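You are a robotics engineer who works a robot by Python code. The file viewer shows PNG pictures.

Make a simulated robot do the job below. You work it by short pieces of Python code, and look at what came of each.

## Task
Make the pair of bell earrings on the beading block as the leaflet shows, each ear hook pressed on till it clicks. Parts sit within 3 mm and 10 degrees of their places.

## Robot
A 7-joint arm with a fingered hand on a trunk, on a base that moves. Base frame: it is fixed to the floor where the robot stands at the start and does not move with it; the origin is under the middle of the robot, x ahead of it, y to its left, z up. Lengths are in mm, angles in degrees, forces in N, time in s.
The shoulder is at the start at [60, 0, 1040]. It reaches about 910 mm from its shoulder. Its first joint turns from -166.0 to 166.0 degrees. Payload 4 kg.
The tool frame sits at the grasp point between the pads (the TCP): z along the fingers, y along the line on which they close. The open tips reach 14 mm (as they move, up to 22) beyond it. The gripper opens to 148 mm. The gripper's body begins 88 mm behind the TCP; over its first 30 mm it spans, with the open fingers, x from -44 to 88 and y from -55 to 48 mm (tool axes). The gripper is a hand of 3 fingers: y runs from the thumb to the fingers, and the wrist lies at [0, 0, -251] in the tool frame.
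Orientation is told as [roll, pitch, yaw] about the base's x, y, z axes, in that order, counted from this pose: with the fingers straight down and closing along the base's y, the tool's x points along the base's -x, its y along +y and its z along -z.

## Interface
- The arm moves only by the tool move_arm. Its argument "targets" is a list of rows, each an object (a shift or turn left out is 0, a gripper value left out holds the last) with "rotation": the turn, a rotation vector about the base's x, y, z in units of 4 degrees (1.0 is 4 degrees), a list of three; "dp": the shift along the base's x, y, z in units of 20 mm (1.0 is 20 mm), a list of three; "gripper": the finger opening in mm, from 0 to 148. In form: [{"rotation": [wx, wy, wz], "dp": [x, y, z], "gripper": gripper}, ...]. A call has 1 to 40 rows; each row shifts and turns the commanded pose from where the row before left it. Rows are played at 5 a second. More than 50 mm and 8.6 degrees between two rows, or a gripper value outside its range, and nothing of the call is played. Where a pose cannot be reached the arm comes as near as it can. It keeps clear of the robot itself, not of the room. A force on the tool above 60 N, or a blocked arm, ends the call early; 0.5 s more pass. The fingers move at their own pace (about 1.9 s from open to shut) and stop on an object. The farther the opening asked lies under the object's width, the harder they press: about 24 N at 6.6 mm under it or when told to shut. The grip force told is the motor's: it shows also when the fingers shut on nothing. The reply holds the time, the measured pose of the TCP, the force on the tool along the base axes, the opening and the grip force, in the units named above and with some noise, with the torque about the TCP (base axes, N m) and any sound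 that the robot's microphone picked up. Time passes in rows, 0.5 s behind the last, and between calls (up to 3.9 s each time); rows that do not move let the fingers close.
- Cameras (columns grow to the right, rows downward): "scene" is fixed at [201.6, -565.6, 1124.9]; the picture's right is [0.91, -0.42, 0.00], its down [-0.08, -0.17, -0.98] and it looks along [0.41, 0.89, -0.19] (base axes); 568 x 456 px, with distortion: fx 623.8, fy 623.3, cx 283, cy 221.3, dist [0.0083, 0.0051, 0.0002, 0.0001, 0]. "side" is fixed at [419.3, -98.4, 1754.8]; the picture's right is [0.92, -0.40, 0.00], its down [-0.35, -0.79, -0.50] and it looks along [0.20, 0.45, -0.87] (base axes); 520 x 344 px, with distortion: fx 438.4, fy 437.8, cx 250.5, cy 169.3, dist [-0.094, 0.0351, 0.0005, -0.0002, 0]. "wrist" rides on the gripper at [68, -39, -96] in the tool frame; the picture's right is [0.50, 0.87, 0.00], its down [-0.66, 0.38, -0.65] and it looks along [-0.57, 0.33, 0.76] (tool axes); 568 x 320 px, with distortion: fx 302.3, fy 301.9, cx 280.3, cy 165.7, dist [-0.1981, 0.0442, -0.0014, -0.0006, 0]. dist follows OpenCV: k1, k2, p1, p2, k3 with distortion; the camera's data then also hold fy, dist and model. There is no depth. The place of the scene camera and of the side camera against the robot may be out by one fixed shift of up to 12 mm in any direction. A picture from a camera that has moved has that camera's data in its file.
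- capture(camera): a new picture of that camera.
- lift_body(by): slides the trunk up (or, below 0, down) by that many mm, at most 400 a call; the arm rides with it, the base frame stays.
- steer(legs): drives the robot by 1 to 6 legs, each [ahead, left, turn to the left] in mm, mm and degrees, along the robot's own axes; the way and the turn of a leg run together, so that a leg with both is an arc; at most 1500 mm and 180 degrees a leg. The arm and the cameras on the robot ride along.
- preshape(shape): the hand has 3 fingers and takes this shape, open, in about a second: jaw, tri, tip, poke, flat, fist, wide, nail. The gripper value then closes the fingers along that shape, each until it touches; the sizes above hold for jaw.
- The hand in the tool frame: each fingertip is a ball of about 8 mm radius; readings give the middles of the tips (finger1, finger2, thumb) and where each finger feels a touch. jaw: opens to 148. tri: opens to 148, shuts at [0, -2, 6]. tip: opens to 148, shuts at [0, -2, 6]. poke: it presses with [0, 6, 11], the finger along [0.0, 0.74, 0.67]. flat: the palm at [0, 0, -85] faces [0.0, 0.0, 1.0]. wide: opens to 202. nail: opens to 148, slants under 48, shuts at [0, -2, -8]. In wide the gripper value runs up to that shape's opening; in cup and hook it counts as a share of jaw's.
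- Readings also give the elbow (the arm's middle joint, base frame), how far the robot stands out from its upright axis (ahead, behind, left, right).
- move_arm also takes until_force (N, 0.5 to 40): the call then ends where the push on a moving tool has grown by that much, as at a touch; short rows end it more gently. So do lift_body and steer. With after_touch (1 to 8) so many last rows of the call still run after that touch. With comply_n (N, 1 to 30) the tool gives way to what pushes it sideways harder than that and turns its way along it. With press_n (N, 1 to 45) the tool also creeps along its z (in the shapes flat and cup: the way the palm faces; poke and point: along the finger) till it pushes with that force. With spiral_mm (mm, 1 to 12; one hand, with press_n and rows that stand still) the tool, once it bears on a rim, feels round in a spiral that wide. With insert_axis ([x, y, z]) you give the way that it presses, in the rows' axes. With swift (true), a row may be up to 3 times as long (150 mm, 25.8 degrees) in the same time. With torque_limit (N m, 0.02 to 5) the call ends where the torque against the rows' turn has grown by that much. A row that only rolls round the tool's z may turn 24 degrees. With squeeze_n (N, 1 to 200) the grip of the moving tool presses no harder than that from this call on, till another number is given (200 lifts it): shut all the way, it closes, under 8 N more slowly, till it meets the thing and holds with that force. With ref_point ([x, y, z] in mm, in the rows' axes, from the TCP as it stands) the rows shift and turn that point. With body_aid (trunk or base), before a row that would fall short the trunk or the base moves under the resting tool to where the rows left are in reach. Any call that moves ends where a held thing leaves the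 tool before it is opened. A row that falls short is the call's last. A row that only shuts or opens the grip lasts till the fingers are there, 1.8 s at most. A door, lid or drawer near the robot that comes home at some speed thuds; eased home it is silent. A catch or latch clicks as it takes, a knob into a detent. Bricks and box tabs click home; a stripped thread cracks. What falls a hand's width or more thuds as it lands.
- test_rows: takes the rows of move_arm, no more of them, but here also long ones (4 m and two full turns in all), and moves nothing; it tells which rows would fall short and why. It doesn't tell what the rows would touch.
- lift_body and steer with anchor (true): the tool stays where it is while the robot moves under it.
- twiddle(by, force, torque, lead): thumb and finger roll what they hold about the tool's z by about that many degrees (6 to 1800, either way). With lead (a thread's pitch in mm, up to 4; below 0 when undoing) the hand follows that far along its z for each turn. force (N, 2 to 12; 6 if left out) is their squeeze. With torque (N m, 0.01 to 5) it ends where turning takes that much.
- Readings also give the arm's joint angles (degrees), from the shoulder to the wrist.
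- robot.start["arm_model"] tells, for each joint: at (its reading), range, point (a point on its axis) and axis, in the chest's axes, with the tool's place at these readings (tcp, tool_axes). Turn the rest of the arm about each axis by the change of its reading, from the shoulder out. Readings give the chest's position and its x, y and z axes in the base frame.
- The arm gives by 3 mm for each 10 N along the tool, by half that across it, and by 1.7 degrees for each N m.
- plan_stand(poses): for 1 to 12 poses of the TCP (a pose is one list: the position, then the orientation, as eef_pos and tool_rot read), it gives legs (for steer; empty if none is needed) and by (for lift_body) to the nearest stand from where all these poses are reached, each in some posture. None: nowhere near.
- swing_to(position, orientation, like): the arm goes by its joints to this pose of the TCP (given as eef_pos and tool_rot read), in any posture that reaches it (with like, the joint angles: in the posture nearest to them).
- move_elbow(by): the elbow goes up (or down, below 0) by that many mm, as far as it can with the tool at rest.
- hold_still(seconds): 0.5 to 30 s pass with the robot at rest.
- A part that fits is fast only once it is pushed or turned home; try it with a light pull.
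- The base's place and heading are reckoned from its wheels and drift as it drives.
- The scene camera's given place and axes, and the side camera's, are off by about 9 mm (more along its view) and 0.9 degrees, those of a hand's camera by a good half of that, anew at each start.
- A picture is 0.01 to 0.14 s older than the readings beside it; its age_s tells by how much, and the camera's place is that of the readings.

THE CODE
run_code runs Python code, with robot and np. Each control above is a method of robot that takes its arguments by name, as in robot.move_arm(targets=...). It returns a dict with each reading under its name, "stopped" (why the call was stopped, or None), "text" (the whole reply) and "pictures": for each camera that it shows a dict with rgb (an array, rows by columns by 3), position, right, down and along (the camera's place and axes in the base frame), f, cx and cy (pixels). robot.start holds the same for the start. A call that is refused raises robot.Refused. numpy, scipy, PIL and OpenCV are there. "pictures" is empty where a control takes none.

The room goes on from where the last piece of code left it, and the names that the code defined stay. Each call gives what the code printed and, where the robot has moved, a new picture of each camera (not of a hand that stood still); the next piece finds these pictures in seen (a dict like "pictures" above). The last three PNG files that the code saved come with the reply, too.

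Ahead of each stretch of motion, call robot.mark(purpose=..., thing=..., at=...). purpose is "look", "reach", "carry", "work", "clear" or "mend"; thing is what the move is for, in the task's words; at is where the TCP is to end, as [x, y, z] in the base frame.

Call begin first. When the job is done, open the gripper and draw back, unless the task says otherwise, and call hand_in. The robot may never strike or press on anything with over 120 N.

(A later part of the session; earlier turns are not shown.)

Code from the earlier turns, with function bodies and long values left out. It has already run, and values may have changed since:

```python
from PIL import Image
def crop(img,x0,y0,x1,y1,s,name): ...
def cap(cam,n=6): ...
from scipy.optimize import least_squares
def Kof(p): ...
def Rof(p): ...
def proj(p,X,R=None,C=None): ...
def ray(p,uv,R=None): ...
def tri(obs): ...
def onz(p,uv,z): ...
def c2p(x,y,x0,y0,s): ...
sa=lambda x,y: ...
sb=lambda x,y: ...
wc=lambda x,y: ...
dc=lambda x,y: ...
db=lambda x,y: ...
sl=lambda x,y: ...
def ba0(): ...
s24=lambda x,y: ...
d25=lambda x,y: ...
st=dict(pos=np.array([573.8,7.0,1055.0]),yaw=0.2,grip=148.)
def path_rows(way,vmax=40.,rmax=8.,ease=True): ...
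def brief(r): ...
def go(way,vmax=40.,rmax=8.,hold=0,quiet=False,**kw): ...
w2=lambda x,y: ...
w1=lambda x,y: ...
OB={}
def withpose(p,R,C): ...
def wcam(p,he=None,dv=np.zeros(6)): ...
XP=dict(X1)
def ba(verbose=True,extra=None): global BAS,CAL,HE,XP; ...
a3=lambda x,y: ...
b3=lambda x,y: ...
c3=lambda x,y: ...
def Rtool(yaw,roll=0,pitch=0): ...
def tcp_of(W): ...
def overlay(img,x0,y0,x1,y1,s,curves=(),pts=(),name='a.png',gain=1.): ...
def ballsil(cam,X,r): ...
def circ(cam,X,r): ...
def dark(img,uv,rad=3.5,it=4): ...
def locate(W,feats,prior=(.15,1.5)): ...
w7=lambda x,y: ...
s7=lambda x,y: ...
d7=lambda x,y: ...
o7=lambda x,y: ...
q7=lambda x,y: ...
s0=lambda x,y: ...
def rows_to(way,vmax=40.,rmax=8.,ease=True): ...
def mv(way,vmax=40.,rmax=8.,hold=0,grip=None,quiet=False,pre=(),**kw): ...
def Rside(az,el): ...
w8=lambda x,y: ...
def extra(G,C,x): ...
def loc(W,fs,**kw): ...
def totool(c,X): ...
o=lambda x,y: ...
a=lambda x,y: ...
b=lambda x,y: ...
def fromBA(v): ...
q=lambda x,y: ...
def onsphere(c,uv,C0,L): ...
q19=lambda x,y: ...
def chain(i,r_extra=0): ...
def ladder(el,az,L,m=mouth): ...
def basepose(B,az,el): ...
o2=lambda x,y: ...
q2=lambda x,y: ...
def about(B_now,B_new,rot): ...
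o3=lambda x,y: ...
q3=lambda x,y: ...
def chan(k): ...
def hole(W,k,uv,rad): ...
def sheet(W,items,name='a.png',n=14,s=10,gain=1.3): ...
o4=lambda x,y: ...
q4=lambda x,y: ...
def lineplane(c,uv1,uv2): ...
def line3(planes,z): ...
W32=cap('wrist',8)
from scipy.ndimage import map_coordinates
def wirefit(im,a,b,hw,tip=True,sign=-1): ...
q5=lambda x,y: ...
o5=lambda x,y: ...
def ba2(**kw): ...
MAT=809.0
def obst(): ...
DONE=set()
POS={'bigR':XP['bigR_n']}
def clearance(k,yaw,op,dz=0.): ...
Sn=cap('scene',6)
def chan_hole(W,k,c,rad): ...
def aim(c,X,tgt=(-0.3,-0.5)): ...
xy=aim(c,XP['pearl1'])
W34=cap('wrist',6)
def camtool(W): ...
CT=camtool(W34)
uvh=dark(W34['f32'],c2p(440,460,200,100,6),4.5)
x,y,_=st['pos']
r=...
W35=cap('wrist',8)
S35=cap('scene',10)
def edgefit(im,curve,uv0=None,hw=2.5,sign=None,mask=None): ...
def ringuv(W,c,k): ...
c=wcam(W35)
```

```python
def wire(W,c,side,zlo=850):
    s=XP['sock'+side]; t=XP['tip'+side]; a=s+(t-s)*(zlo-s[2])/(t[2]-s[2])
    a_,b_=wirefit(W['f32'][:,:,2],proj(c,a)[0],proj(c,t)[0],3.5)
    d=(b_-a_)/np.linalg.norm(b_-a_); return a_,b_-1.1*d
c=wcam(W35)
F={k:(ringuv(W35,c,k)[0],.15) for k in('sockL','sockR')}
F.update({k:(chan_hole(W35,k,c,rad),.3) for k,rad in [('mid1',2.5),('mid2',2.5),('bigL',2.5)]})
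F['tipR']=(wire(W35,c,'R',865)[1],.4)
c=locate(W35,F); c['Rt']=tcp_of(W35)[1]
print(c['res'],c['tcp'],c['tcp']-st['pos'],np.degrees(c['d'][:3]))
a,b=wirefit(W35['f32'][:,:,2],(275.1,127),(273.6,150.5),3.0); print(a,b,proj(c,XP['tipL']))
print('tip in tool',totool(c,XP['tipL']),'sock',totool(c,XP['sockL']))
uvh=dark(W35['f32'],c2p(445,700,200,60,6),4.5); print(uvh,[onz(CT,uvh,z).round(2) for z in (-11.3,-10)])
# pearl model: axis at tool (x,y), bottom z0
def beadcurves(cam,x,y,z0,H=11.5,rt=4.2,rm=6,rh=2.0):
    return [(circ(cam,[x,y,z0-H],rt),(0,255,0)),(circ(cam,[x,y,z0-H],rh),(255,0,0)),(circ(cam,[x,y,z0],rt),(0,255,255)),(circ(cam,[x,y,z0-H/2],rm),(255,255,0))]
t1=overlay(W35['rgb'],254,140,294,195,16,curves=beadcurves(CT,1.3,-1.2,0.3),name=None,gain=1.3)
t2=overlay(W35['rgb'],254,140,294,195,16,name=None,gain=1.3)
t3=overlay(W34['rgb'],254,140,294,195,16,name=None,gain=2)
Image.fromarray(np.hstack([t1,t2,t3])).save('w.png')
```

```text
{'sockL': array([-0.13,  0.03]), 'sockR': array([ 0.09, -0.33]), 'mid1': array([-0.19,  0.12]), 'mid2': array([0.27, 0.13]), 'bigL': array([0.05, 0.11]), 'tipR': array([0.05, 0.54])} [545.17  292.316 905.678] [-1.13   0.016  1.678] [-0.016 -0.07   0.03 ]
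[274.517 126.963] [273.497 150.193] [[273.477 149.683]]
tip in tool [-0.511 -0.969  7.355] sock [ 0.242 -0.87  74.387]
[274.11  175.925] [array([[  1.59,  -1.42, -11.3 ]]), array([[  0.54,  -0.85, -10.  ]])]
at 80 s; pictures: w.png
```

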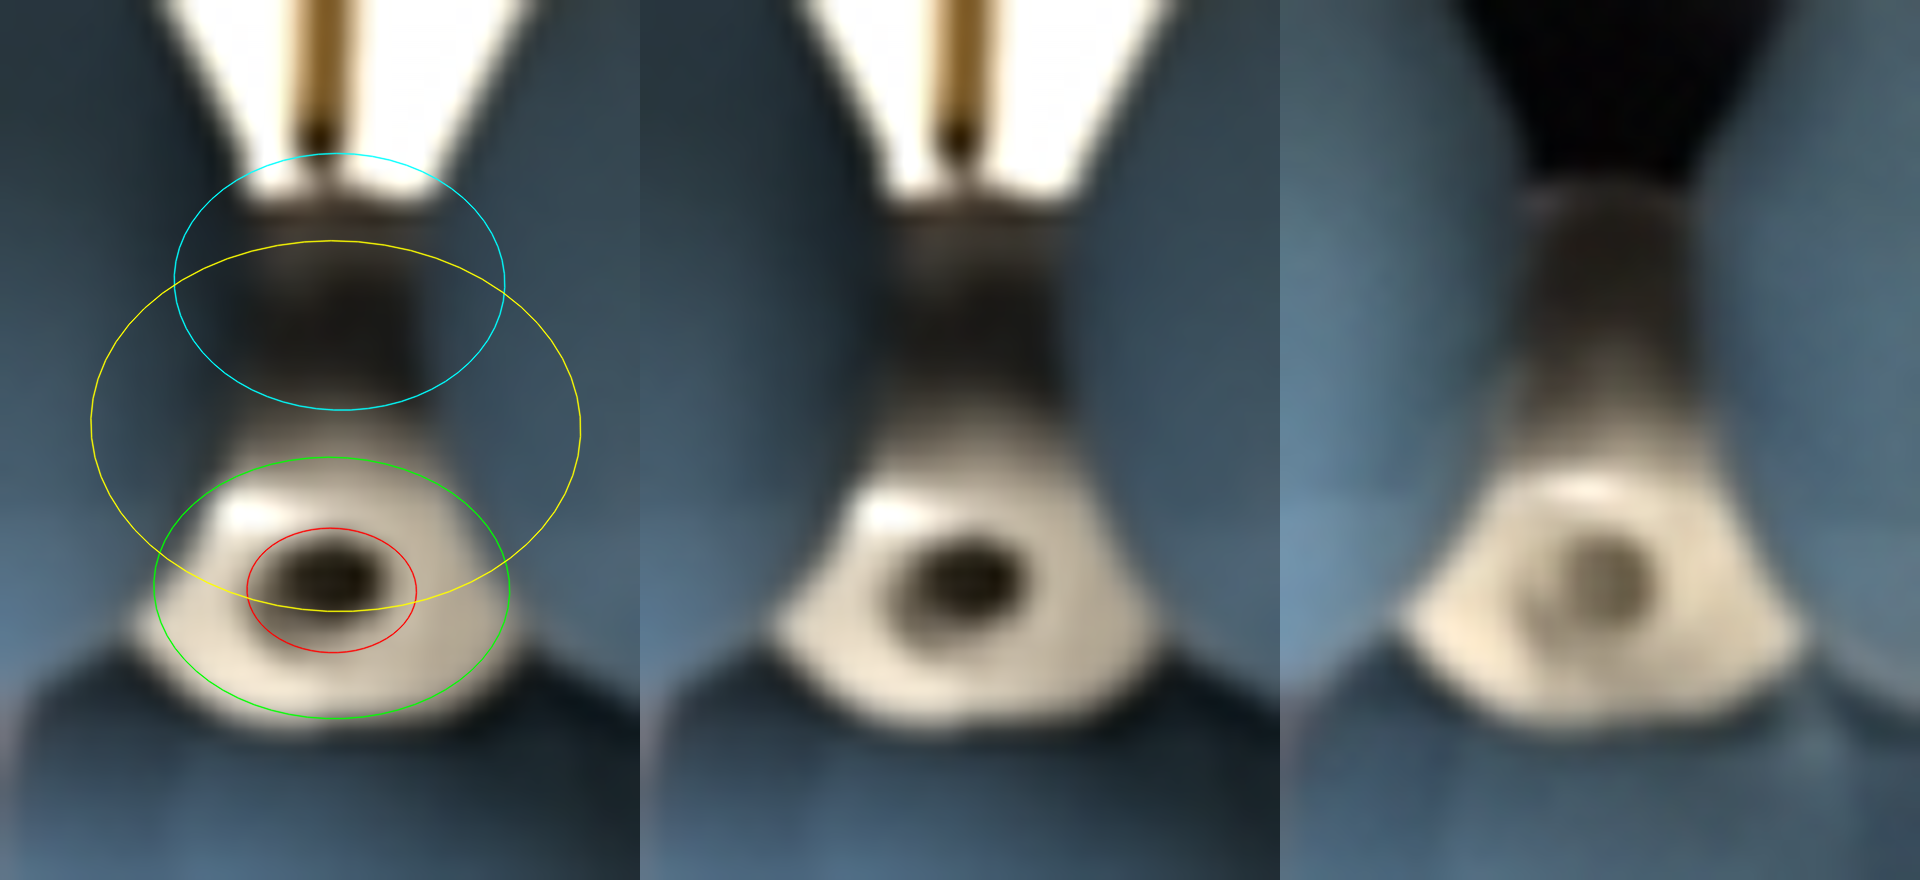

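```python
def glide(pts,**kw):
    """plain rows through absolute commanded points"""
    P=np.vstack([st['pos'],np.array(pts,float)])
    rows=[dict(dp=[float(a) for a in d/20]) for d in np.diff(P,axis=0)]
    r=robot.move_arm(targets=rows,**kw); st['r']=r; st['pos']=P[-1].copy()
    if r['stopped']:
        st['pos'][2]=r['eef_pos'][2]+0.2; print('STOPPED',r['stopped'])
    print('cmd',st['pos'].round(2)); brief(r); return r
x,y=547.45,292.2
r=glide([(x,y,z) for z in (902.5,900.5,898.5,897,895.5,894,892,889,885,880)],until_force=2)
W36=cap('wrist',6); S36=cap('scene',8)
crop(W36['rgb'],200,60,360,220,6,'w.png'); crop(S36['rgb'],220,195,290,295,9,'s.png')
```

```text
STOPPED stopped in row 6: the force on the tool changed by as much as was asked; the commanded pose now lies on the row's line, as far along as the tool got
cmd [547.45 292.2  897.4 ]
{'t': 82.1, 'stopped': "stopped in row 6: the force on the tool changed by as much as was asked; the commanded pose now lies on the row's line, as far along as the tool got", 'eef_pos': [547.8, 292.7, 897.2], 'tool_rot': [-0.1, -0.2, -0.1], 'contact_force': [0.1, -0.9, 1.9], 'gripper_width': 8.4, 'finger_force': 4.1}
   fingertips: [[8.9, 3.5, -9.1], [-10.1, 5.1, -8.9], [-0.4, -12.5, -7.6]]
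   touch: [[4.0, 1.0, -8.5], [-5.1, 2.4, -7.7], [0.1, -7.2, -8.6]]
   joint angles: [-1.7, 10.1, 29.4, 129.4, -7.8, 42.0, -53.2]
   joints allow a turn about the tool's z of: [230.0, -170.0]
   chest position: [197.4, 132.9, 1038.6]
   stopped in row 6: the force on the tool changed by as much as was asked; the commanded pose now lies on the row's line, as far along as the tool got
at 82 s; pictures: scene, wrist, side, w.png, s.png
```

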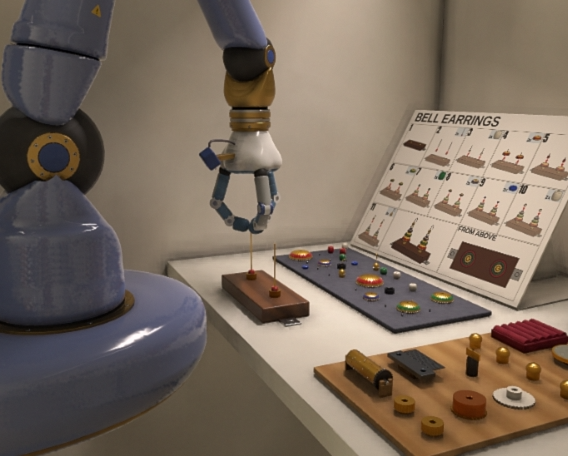

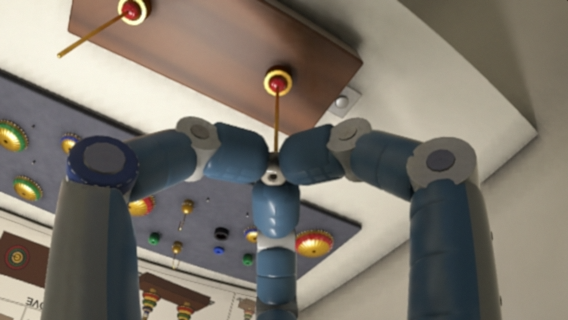

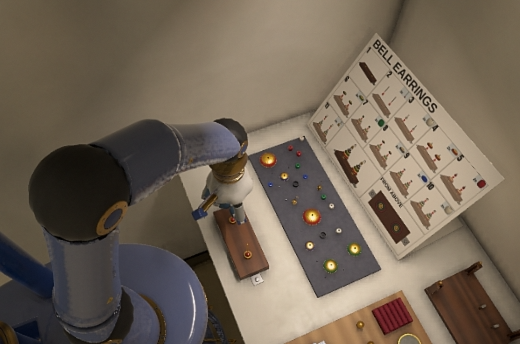

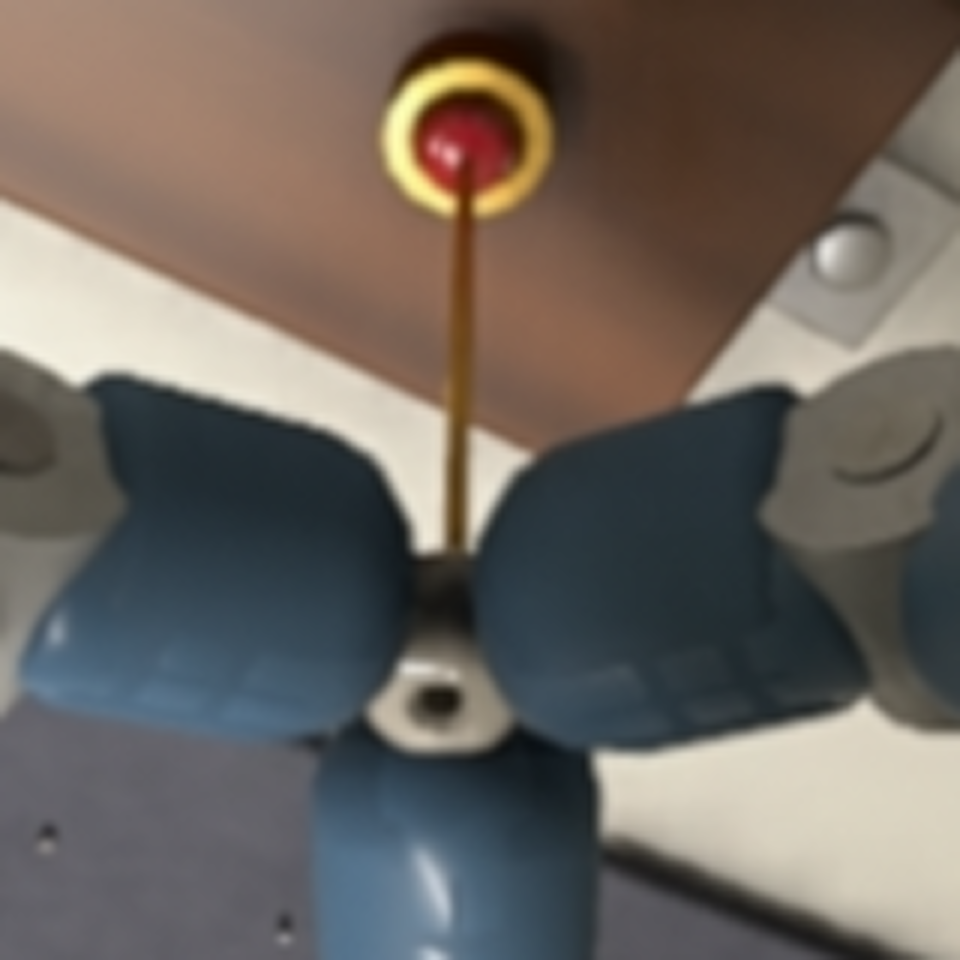

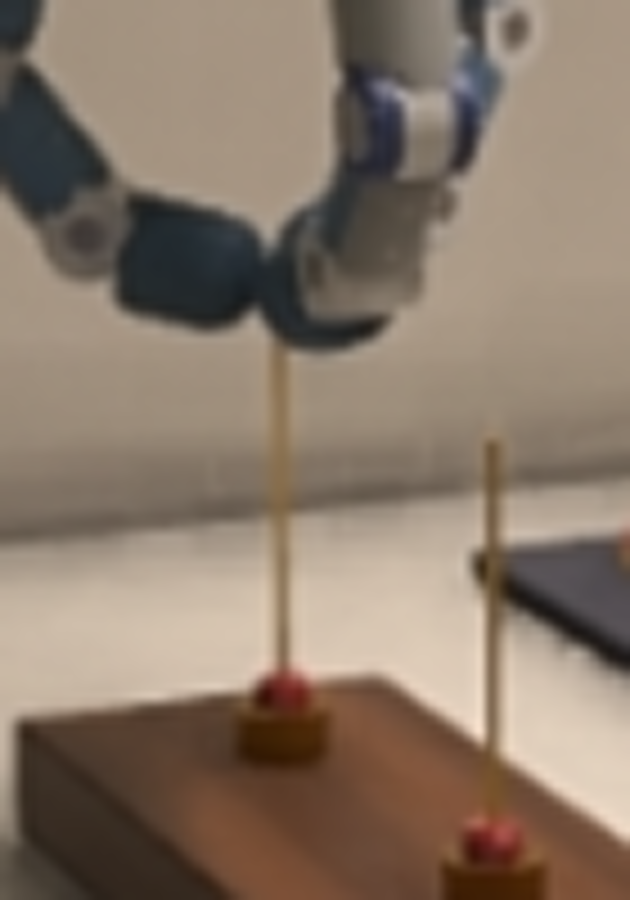

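```python
def locblock(W,holes=(('mid1',2.5),('mid2',2.5),('bigL',2.5)),rings=('sockL','sockR'),tips=('R',),extra={}):
    c=wcam(W)
    for _ in range(2):
        F={k:(ringuv(W,c,k)[0],.15 if k=='sockL' else .25) for k in rings}
        F.update({k:(chan_hole(W,k,c,rad),.3) for k,rad in holes})
        for s_ in tips: F['tip'+s_]=(wire(W,c,s_,865)[1],.4)
        F.update(extra)
        c=locate(W,F)
    c['Rt']=tcp_of(W)[1]; return c
c=locblock(W36)
print(c['res'],c['tcp'],c['tcp']-st['pos'],np.degrees(c['d'][:3]))
a,b=wirefit(W36['f32'][:,:,2],(277,128),(276.2,151),3.0,tip=False); print(a,b,proj(c,XP['tipL']), proj(c,XP['tipL']-[0,0,8]))
print('tip in tool',totool(c,XP['tipL']),'sock',totool(c,XP['sockL']))
uvh=dark(W36['f32'],c2p(437,700,200,60,6),4.5); print(uvh,[onz(CT,uvh,z).round(2) for z in (-11.3,-10)])
for S in (S35,S36,Sn):
    a,b=wirefit(S['f32'][:,:,2],(251.2,266),(251,236),2.0,tip=False); print(a,b)
t1=overlay(W35['rgb'],254,140,294,195,16,name=None,gain=1.3)
t2=overlay(W36['rgb'],254,140,294,195,16,name=None,gain=1.3,curves=[(proj(c,np.array([XP['tipL']-[0,0,15],XP['tipL'],XP['tipL']+[0,0,11]])),(0,255,0))],pts=[(proj(c,XP['tipL']),(0,255,0))])
Image.fromarray(np.hstack([t1,t2])).save('w.png')
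```

```text
{'sockL': array([-0.08, -0.03]), 'sockR': array([ 0.19, -0.22]), 'mid1': array([-0.02,  0.2 ]), 'mid2': array([ 0.07, -0.09]), 'bigL': array([0.07, 0.35]), 'tipR': array([-0.02,  0.23])} [547.632 292.632 898.984] [0.182 0.432 1.584] [ 0.101 -0.029  0.093]
[275.992 127.964] [275.365 150.971] [[274.654 155.259]] [[275.043 143.512]]
tip in tool [ 1.9   -1.293  0.653] sock [ 2.489 -0.97  67.687]
[272.91  176.252] [array([[  1.22,  -1.72, -11.3 ]]), array([[  0.16,  -1.16, -10.  ]])]
[250.968 266.002] [250.685 236.002]
[250.893 266.002] [250.53  236.003]
[250.965 266.002] [250.703 236.002]
at 82 s; pictures: w.png
```

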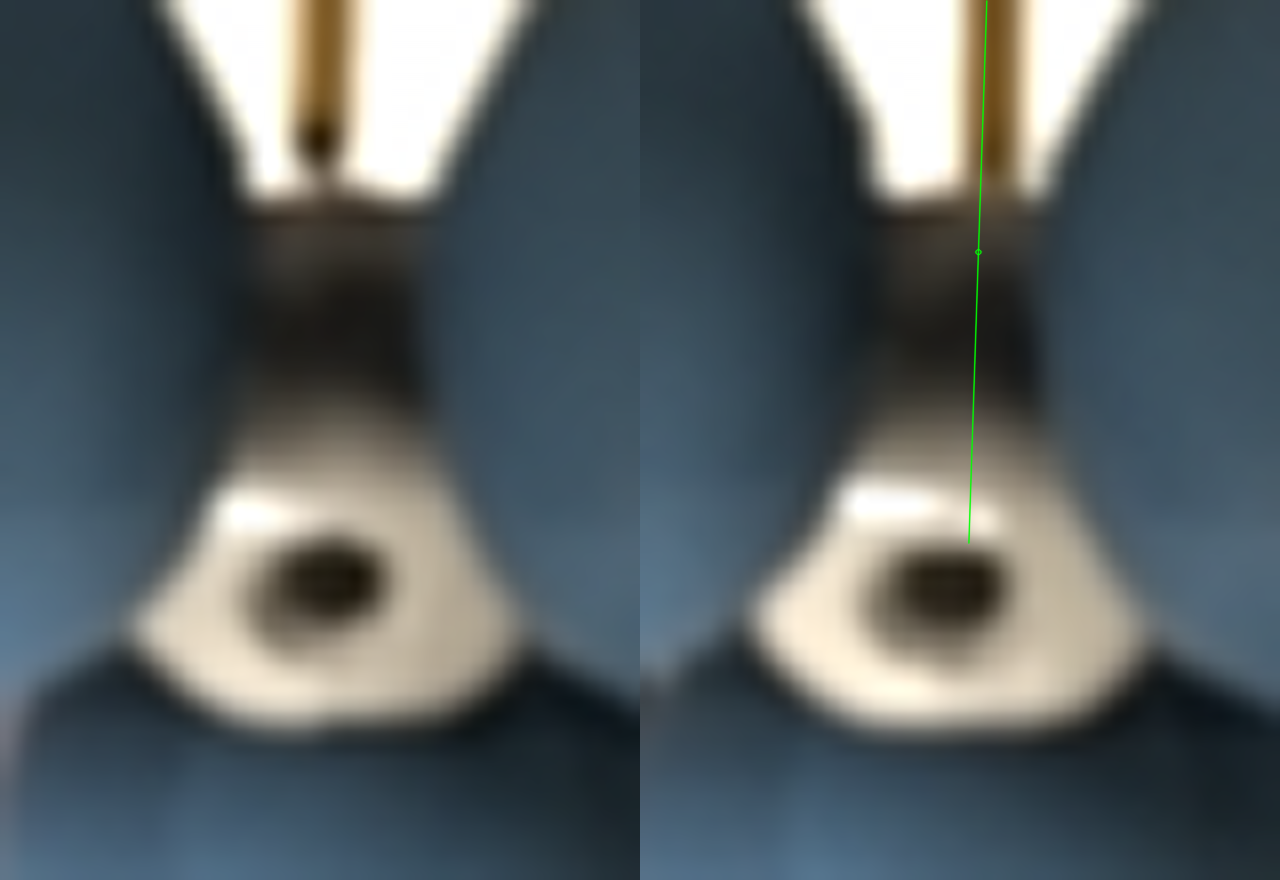

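```python
for W in (W32,W35,W36): print(tcp_of(W)[0])
x,y=546.35,292.2
r=glide([(547.2,y,899.0),(x,y,899.3),(x,y,898.4)])
W37=cap('wrist',6)
c=locblock(W37)
print(c['res'],c['tcp'],c['tcp']-st['pos'],tcp_of(W37)[0])
print('tip in tool',totool(c,XP['tipL']),'sock',totool(c,XP['sockL']))
uvh=dark(W37['f32'],(273,176),4.5); print(uvh,[onz(CT,uvh,z).round(2) for z in (-11.3,-10)])
a,b=wirefit(W37['f32'][:,:,2],(276,128),(275,151),3.0,tip=False); print(a,b,proj(c,XP['tipL']), proj(c,XP['tipL']-[0,0,8]))
t1=overlay(W36['rgb'],254,140,294,195,16,name=None,gain=1.3)
t2=overlay(W37['rgb'],254,140,294,195,16,name=None,gain=1.3,curves=[(proj(c,np.array([XP['tipL']-[0,0,15],XP['tipL'],XP['tipL']+[0,0,11]])),(0,255,0))],pts=[(proj(c,XP['tipL']),(0,255,0))])
Image.fromarray(np.hstack([t1,t2])).save('w.png')
```

```text
[546.361 292.324 915.538]
[545.079 292.31  905.148]
[548.224 293.749 898.95 ]
cmd [546.35 292.2  898.4 ]
{'t': 82.9, 'stopped': None, 'eef_pos': [546.5, 295.0, 898.5], 'tool_rot': [-0.1, -0.2, -0.1], 'contact_force': [-0.6, -0.3, 1.9], 'gripper_width': 8.0, 'finger_force': 3.7}
   fingertips: [[8.9, 3.5, -9.1], [-10.1, 5.1, -8.9], [-0.4, -12.5, -7.6]]
   touch: [[3.5, 0.9, -7.2], [-5.0, 2.0, -7.2], [0.2, -6.8, -6.6]]
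   joint angles: [-1.6, 9.7, 29.5, 129.6, -7.5, 42.1, -53.4]
   joints allow a turn about the tool's z of: [230.0, -170.0]
   chest position: [197.4, 133.0, 1038.6]
{'sockL': array([-0.07, -0.04]), 'sockR': array([ 0.15, -0.29]), 'mid1': array([-0.15,  0.03]), 'mid2': array([0.1 , 0.08]), 'bigL': array([0.03, 0.24]), 'tipR': array([0.11, 0.47])} [546.222 292.614 900.   ] [-0.128  0.414  1.6  ] [546.61  292.493 899.548]
tip in tool [ 0.496 -1.272  1.671] sock [ 1.046 -1.184 68.706]
[272.848 174.632] [array([[  1.93,  -2.15, -11.3 ]]), array([[  0.88,  -1.59, -10.  ]])]
[274.688 127.946] [274.228 150.968] [[273.912 156.077]] [[274.319 144.416]]
at 83 s; pictures: scene, wrist, side, w.png
```

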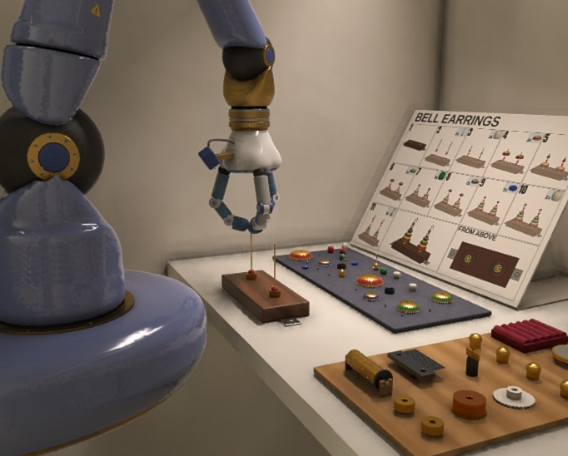

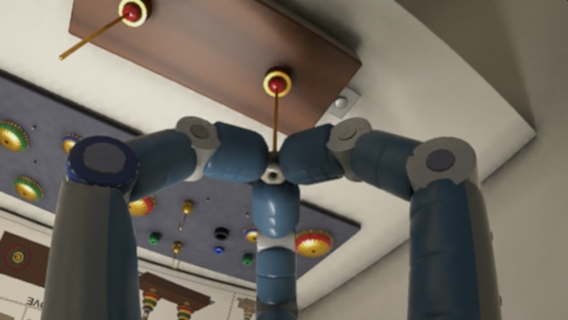

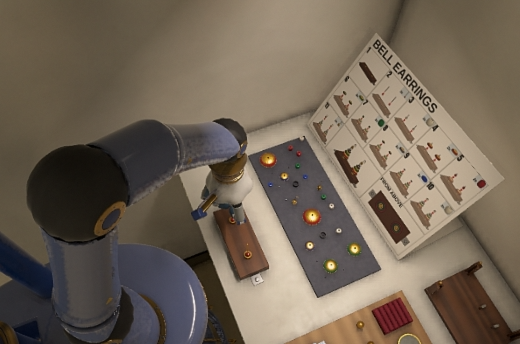

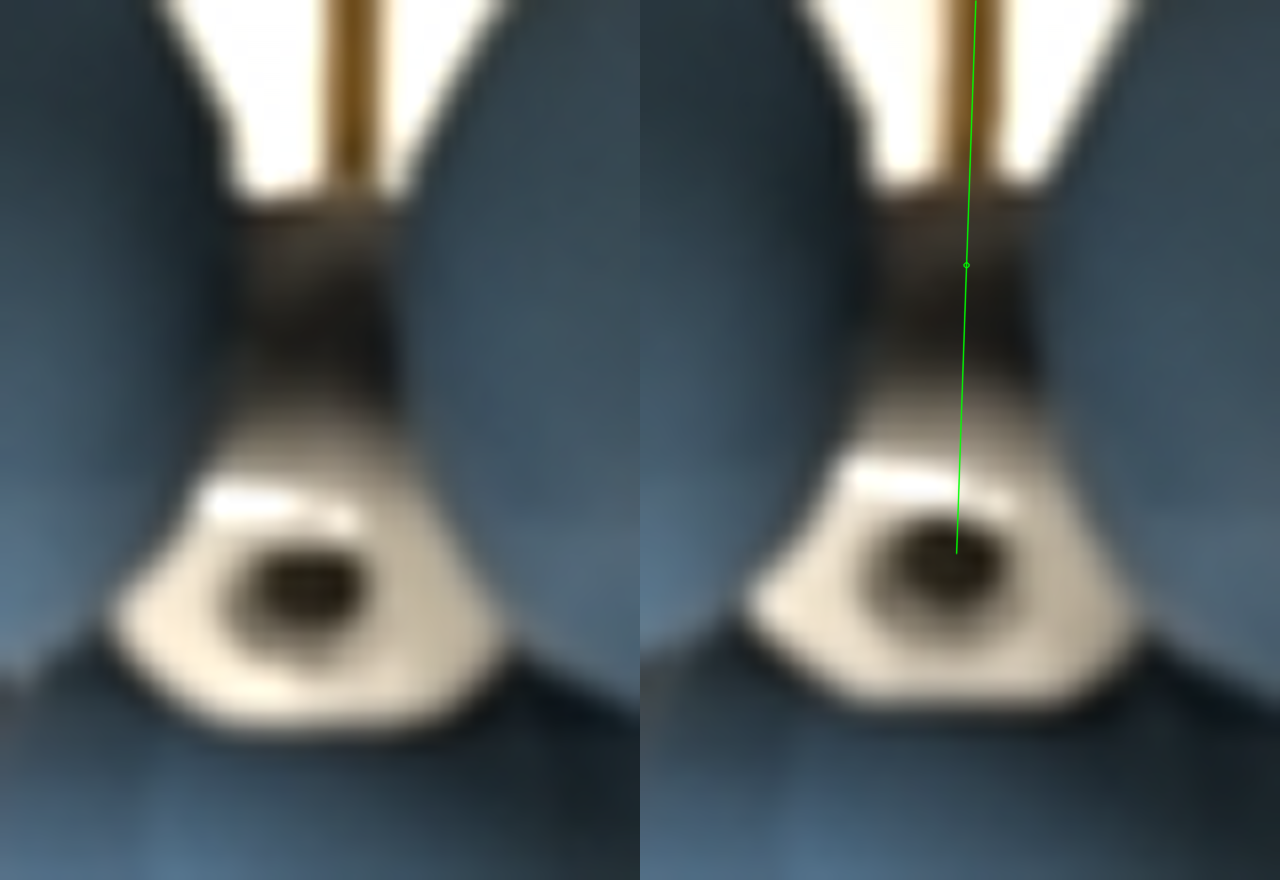

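```python
x,y=546.35,292.2
r=glide([(x,y,z) for z in (897.2,896,894.5,893,891,888,884,880)],until_force=2.5)
W38=cap('wrist',6); S38=cap('scene',8)
crop(W38['rgb'],200,60,360,220,6,'w.png'); crop(S38['rgb'],220,195,290,295,9,'s.png')
```

```text
cmd [546.35 292.2  880.  ]
{'t': 85.0, 'stopped': None, 'eef_pos': [546.8, 294.3, 880.3], 'tool_rot': [-0.2, -0.2, -0.1], 'contact_force': [0.7, 0.1, 0.3], 'gripper_width': 7.8, 'finger_force': 4.1}
   fingertips: [[9.0, 5.6, -8.5], [-10.1, 5.1, -8.9], [-0.4, -12.5, -7.6]]
   touch: [[3.8, 2.2, -7.4], [-5.4, 2.4, -7.6], [0.0, -7.4, -6.9]]
   joint angles: [-2.6, 12.5, 28.7, 130.6, -9.9, 38.7, -51.2]
   joints allow a turn about the tool's z of: [240.0, -170.0]
   chest position: [197.4, 132.9, 1038.6]
at 85 s; pictures: scene, wrist, side, w.png, s.png
```

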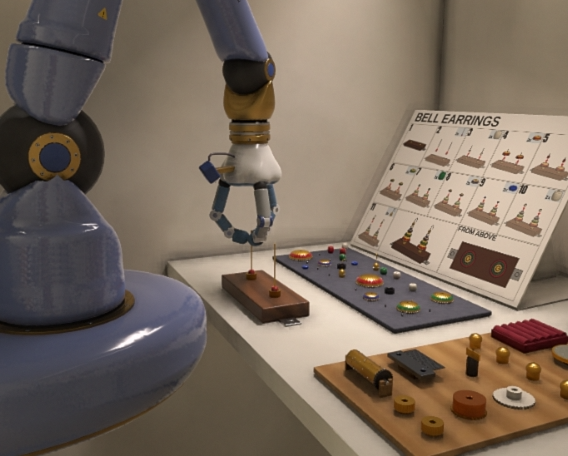

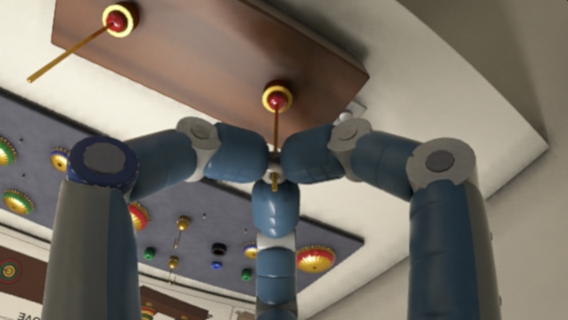

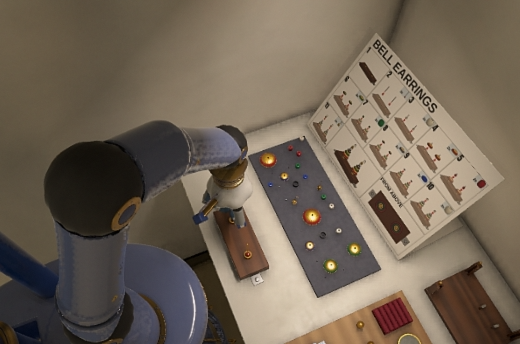

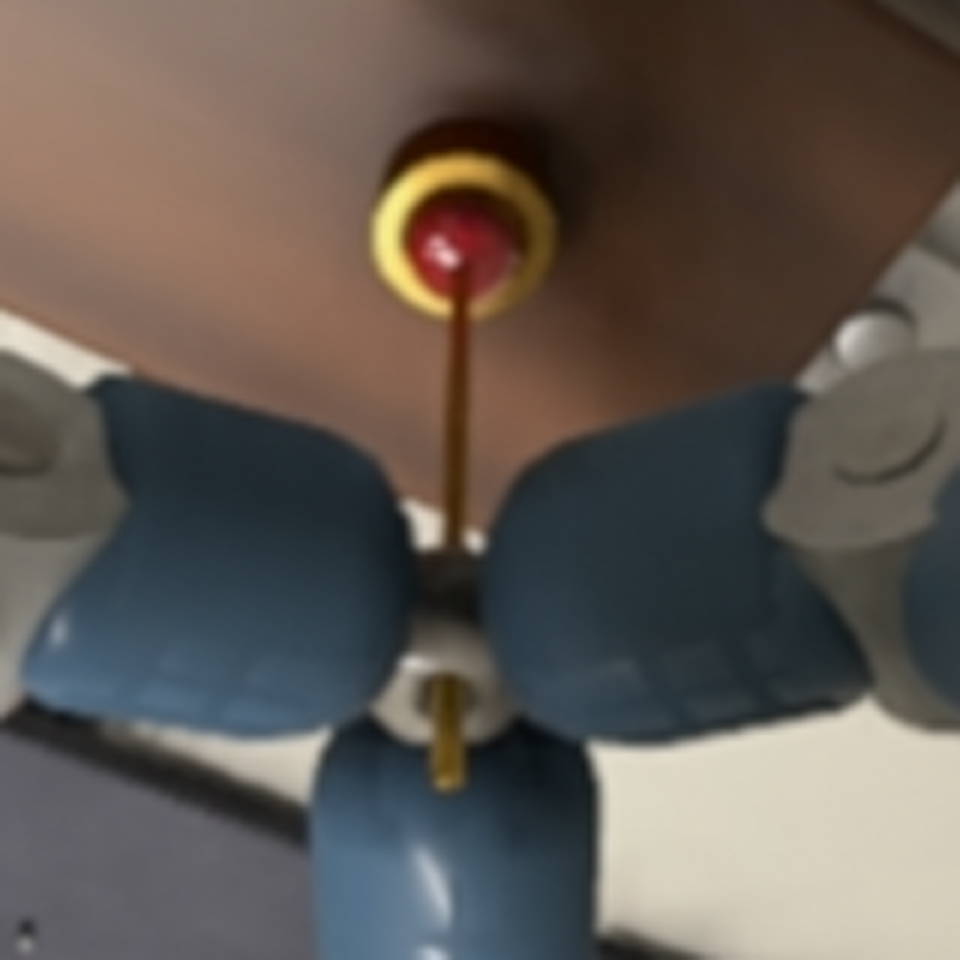

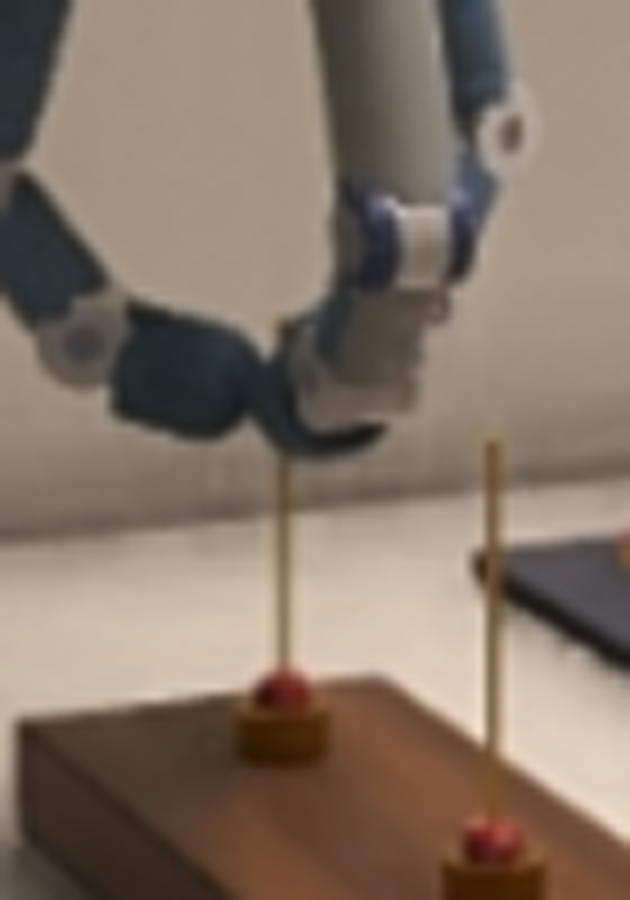

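```python
c=locblock(W38,holes=(('bigL',2.5),))
print(c['res'],c['tcp'],c['tcp']-st['pos'],tcp_of(W38)[0])
x,y=546.35,292.2
r=glide([(x,y,z) for z in (875,870,865,860,855,850,846)],until_force=3)
if not r['stopped']:
    robot.mark(purpose='clear',thing='first pearl',at=[x,y,912])
    r=robot.move_arm(targets=[dict(dp=[0,0,0],gripper=22)]); st['grip']=22; brief(r)
    S39=cap('scene',8); crop(S39['rgb'],220,195,290,295,9,'s.png')
```

```text
{'sockL': array([-0.08,  0.02]), 'sockR': array([ 0.02, -0.42]), 'bigL': array([0.46, 0.06]), 'tipR': array([0.13, 0.21])} [546.855 292.268 881.164] [0.505 0.068 1.164] [548.06  293.095 881.676]
cmd [546.35 292.2  846.  ]
{'t': 86.9, 'stopped': None, 'eef_pos': [545.2, 295.0, 846.2], 'tool_rot': [-0.1, -0.2, -0.1], 'contact_force': [0.4, 0.2, -0.4], 'gripper_width': 7.6, 'finger_force': 4.0}
   fingertips: [[9.0, 5.6, -8.5], [-9.9, 4.8, -7.8], [-0.4, -12.5, -7.6]]
   touch: [[4.0, 1.8, -6.5], [-5.2, 1.8, -6.7], [0.0, -5.4, -6.8]]
   joint angles: [-5.2, 17.6, 26.3, 132.2, -14.9, 32.7, -46.6]
   joints allow a turn about the tool's z of: [290.0, -170.0]
   chest position: [197.4, 132.9, 1038.6]
{'t': 88.1, 'stopped': None, 'eef_pos': [545.4, 295.0, 846.3], 'tool_rot': [-0.1, -0.2, -0.1], 'contact_force': [-0.5, 0.4, -0.4], 'gripper_width': 20.1, 'finger_force': 0.1}
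   mean force: [-0.25, 0.04, -0.02]
   fingertips: [[16.4, 9.1, -7.7], [-15.1, 7.9, -8.7], [-0.2, -18.6, -7.9]]
   joint angles: [-5.2, 17.6, 26.3, 132.2, -14.9, 32.6, -46.7]
   joints allow a turn about the tool's z of: [290.0, -170.0]
   chest position: [197.5, 133.0, 1038.6]
at 88 s; pictures: scene, wrist, side, s.png
```

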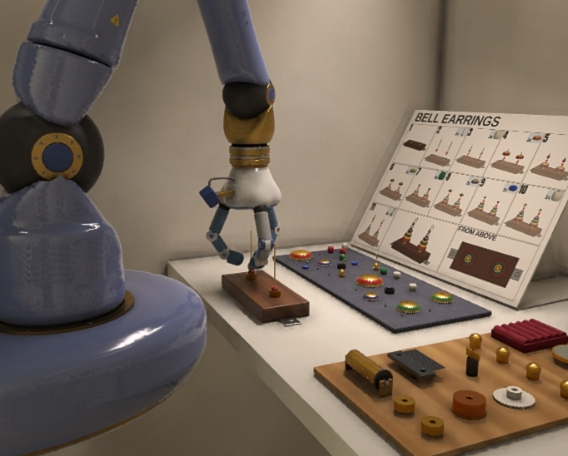

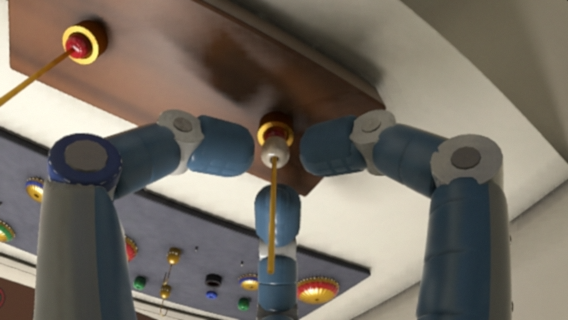

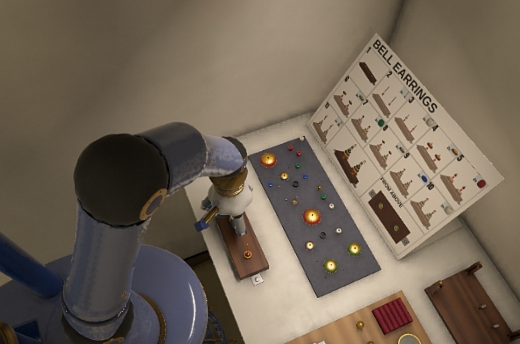

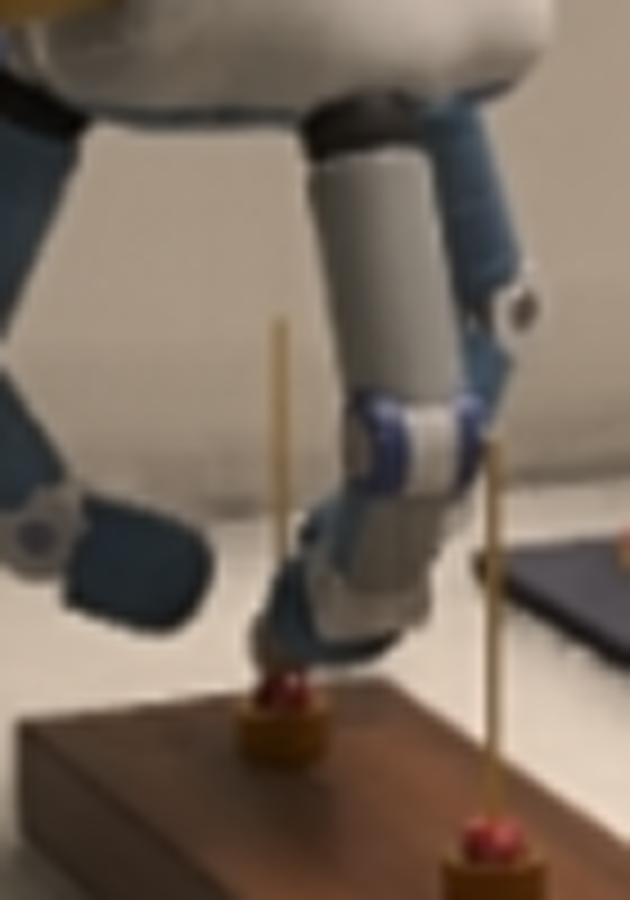

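```python
def camz(W,dz=1.0):
    """wrist camera with the TCP height taken from the command"""
    p,Rt=tcp_of(W); d=np.r_[0,0,0,st['pos'][0]+.5-p[0],st['pos'][1]+.8-p[1],st['pos'][2]+dz-p[2]]
    c=wcam(W,None,d); c['tcp']=p+d[3:]; c['Rt']=Rt; return c
def findpart(W,k,zh,rad,c=None,R=6,H=11.5,rt=4.0,name='w.png',gain=1.3,half=25):
    c=camz(W) if c is None else c
    X0=np.r_[POS.get(k,XP[k])[:2],zh]; uv=hole(W,k,proj(c,X0)[0],rad); X=onz(c,uv,zh)[0]
    print(k,'found',X.round(2),'vs',X0.round(2),'tool',totool(c,X).round(2))
    u=proj(c,np.r_[X[:2],MAT+H/2])[0]; x0,y0=int(u[0])-half,int(u[1])-half
    cv=[(circ(c,np.r_[X[:2],MAT+H],rt),(0,255,0)),(circ(c,np.r_[X[:2],MAT],rt),(0,255,255)),(circ(c,np.r_[X[:2],MAT+H/2],R),(255,255,0))] if k[:3] not in('big','mid','sma') else [(circ(c,np.r_[X[:2],MAT+1.5],R),(255,255,0))]
    overlay(W['rgb'],x0,y0,x0+2*half,y0+2*half,int(400/half),curves=cv,pts=[(uv,(255,0,0))],name=name,gain=gain)
    return c,X
x,y,_=st['pos']
r=mv([([x,y,885],None,None),([x,y,910],None,None)],vmax=30,quiet=True) if False else None
robot.mark(purpose='reach',thing='second pearl',at=[759.8,175.8,808])
r=mv([([x,y,908],None,None),([x+25,y-12,920],-2,None),([700,208,880],-15,None),([756,178,850],-15,None),([759.8,175.8,832],-15,None)],vmax=36)
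W40=cap('wrist',6)
c,X=findpart(W40,'pearl2',819.0,3.5)
S40=cap('scene',8); crop(S40['rgb'],220,215,290,315,9,'s.png')
```

```text
cmd [759.8 175.8 832. ]
{'t': 90.8, 'stopped': None, 'eef_pos': [760.9, 176.4, 831.3], 'tool_rot': [0.0, -0.1, -14.7], 'contact_force': [1.1, -0.2, 0.4], 'gripper_width': 21.0, 'finger_force': 0.1}
   fingertips: [[16.8, 8.8, -7.6], [-15.1, 7.9, -8.7], [-0.2, -18.6, -7.9]]
   joint angles: [7.0, 40.5, 16.7, 93.5, -14.8, 48.0, -59.2]
   joints allow a turn about the tool's z of: [280.0, -140.0]
   chest position: [197.6, 133.0, 1038.6]
pearl2 found [759.35 176.42 819.  ] vs [760.36 176.4  819.  ] tool [ 0.94 -0.41 14.  ]
at 91 s; pictures: scene, wrist, side, w.png, s.png
```

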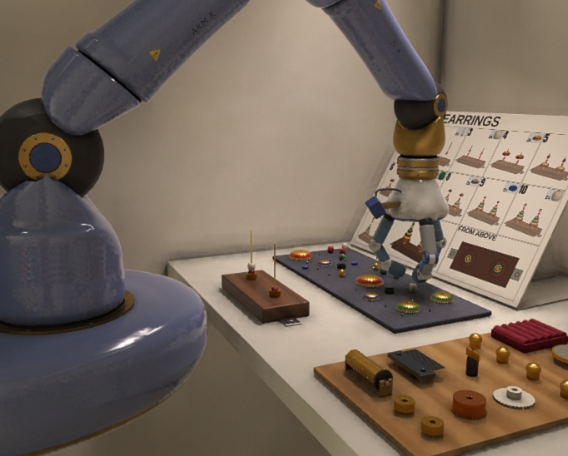

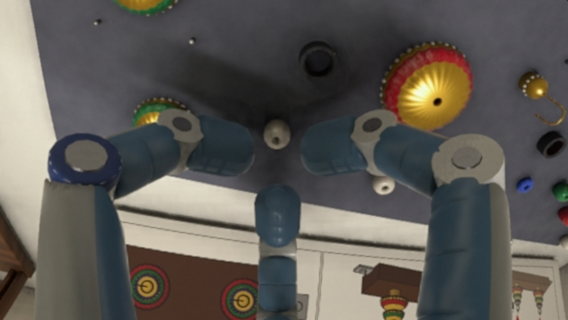

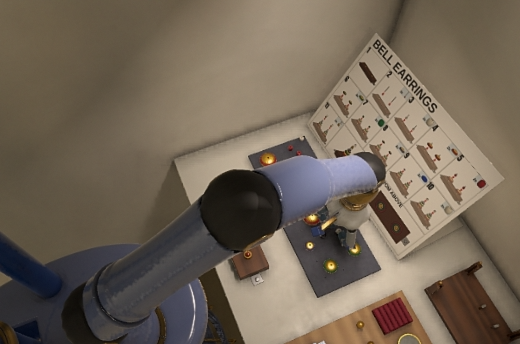

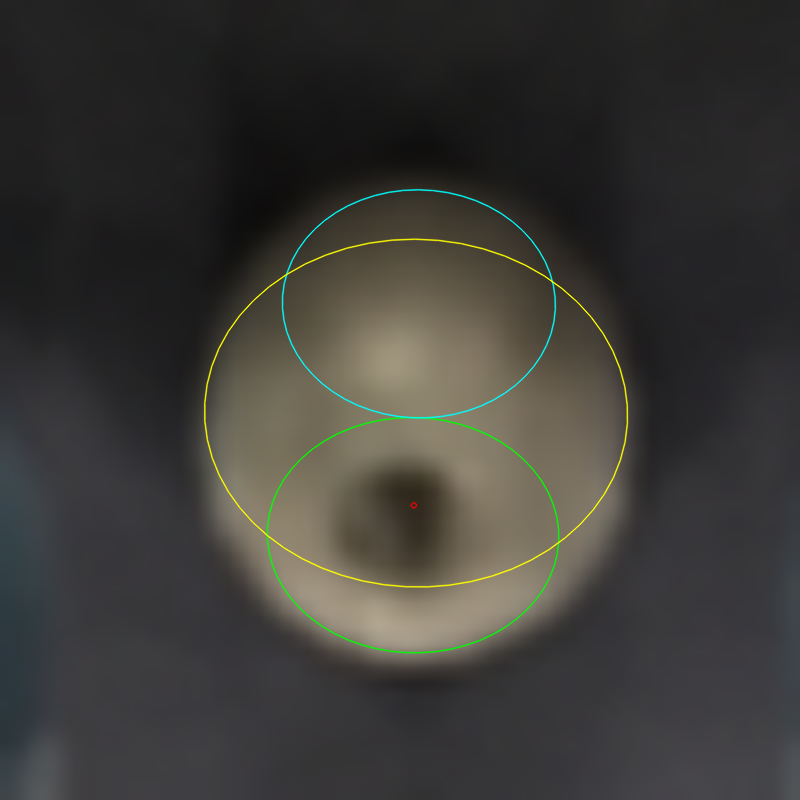

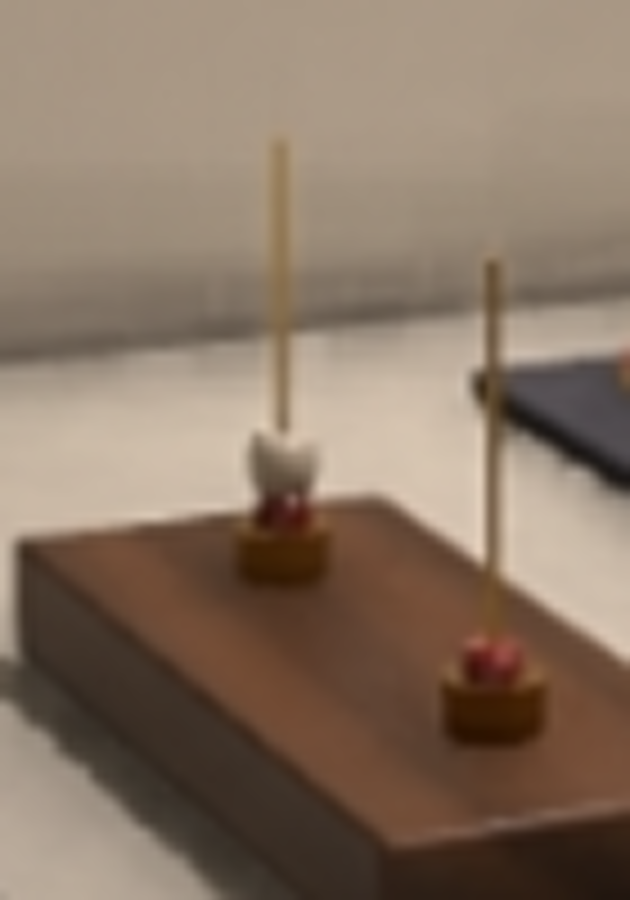

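```python
def shut(sq=4,n=3):
    r=robot.move_arm(targets=[dict(dp=[0,0,0],gripper=0)]*n,squeeze_n=sq); st['grip']=0; st['r']=r; brief(r); return r
xy=aim(c,X,(0.6,-0.8)); print(xy)
r=mv([([xy[0],xy[1],820],None,None),([xy[0],xy[1],808.2],None,None)],vmax=10,quiet=True); print(r['eef_pos'],r['contact_force'])
r=shut()
W41=cap('wrist',4)
uvh=dark(W41['f32'],(274,176),4.5); print(uvh,[onz(CT,uvh,z).round(2) for z in (-10,)])
t1=overlay(W41['rgb'],254,140,294,195,12,name='w.png',gain=1.6)
if 7<r['gripper_width']<12:
    DONE.add('pearl2')
    robot.mark(purpose='carry',thing='second pearl onto the right pin',at=[545.5,202,846])
    x,y,_=st['pos']
    r=mv([([x,y,840],None,None),([x-30,y+3,880],-13,None),([580,198,918],-2,None),([548,201.8,912],0,None),([545.4,202,906],0,None),([545.4,202,903],0,None)],vmax=32,hold=2)
    W42=cap('wrist',8)
    crop(W42['rgb'],200,60,360,220,6,'w2.png')
```

```text
[759.635 176.241]
[759.9, 177.8, 808.1] [0.8, 0.0, 0.4]
{'t': 93.5, 'stopped': None, 'eef_pos': [759.8, 177.8, 808.1], 'tool_rot': [-0.1, -0.3, -14.7], 'contact_force': [0.6, 0.0, 0.0], 'gripper_width': 9.3, 'finger_force': 3.8}
   mean force: [0.04, 0.05, 0.26]
   fingertips: [[9.9, 5.2, -7.7], [-10.2, 4.6, -7.3], [-0.3, -13.0, -8.7]]
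   touch: [[6.7, 0.9, -8.0], [-4.5, 1.4, -7.6], [-0.1, -5.8, -7.8]]
   joint angles: [6.5, 42.8, 16.0, 94.2, -15.7, 45.0, -58.6]
   joints allow a turn about the tool's z of: [280.0, -140.0]
   chest position: [197.6, 132.9, 1038.6]
[276.077 176.142] [array([[  0.82,  -0.14, -10.  ]])]
cmd [545.4 202.  903. ]
{'t': 96.1, 'stopped': None, 'eef_pos': [546.5, 203.0, 903.2], 'tool_rot': [0.1, -0.5, 0.2], 'contact_force': [-0.1, -0.7, 0.4], 'gripper_width': 9.8, 'finger_force': 3.6}
   mean force: [-0.21, -0.2, 0.17]
   fingertips: [[10.7, 5.2, -9.0], [-10.0, 5.6, -9.0], [-0.3, -13.0, -8.7]]
   touch: [[5.3, 2.6, -8.1], [-5.0, 2.9, -7.8], [-0.3, -6.1, -8.9]]
   joint angles: [13.0, 3.2, 27.1, 135.9, -2.3, 40.8, -74.3]
   joints allow a turn about the tool's z of: [240.0, -100.0]
   chest position: [197.5, 132.9, 1038.6]
at 96 s; pictures: scene, wrist, side, w.png, w2.png
```

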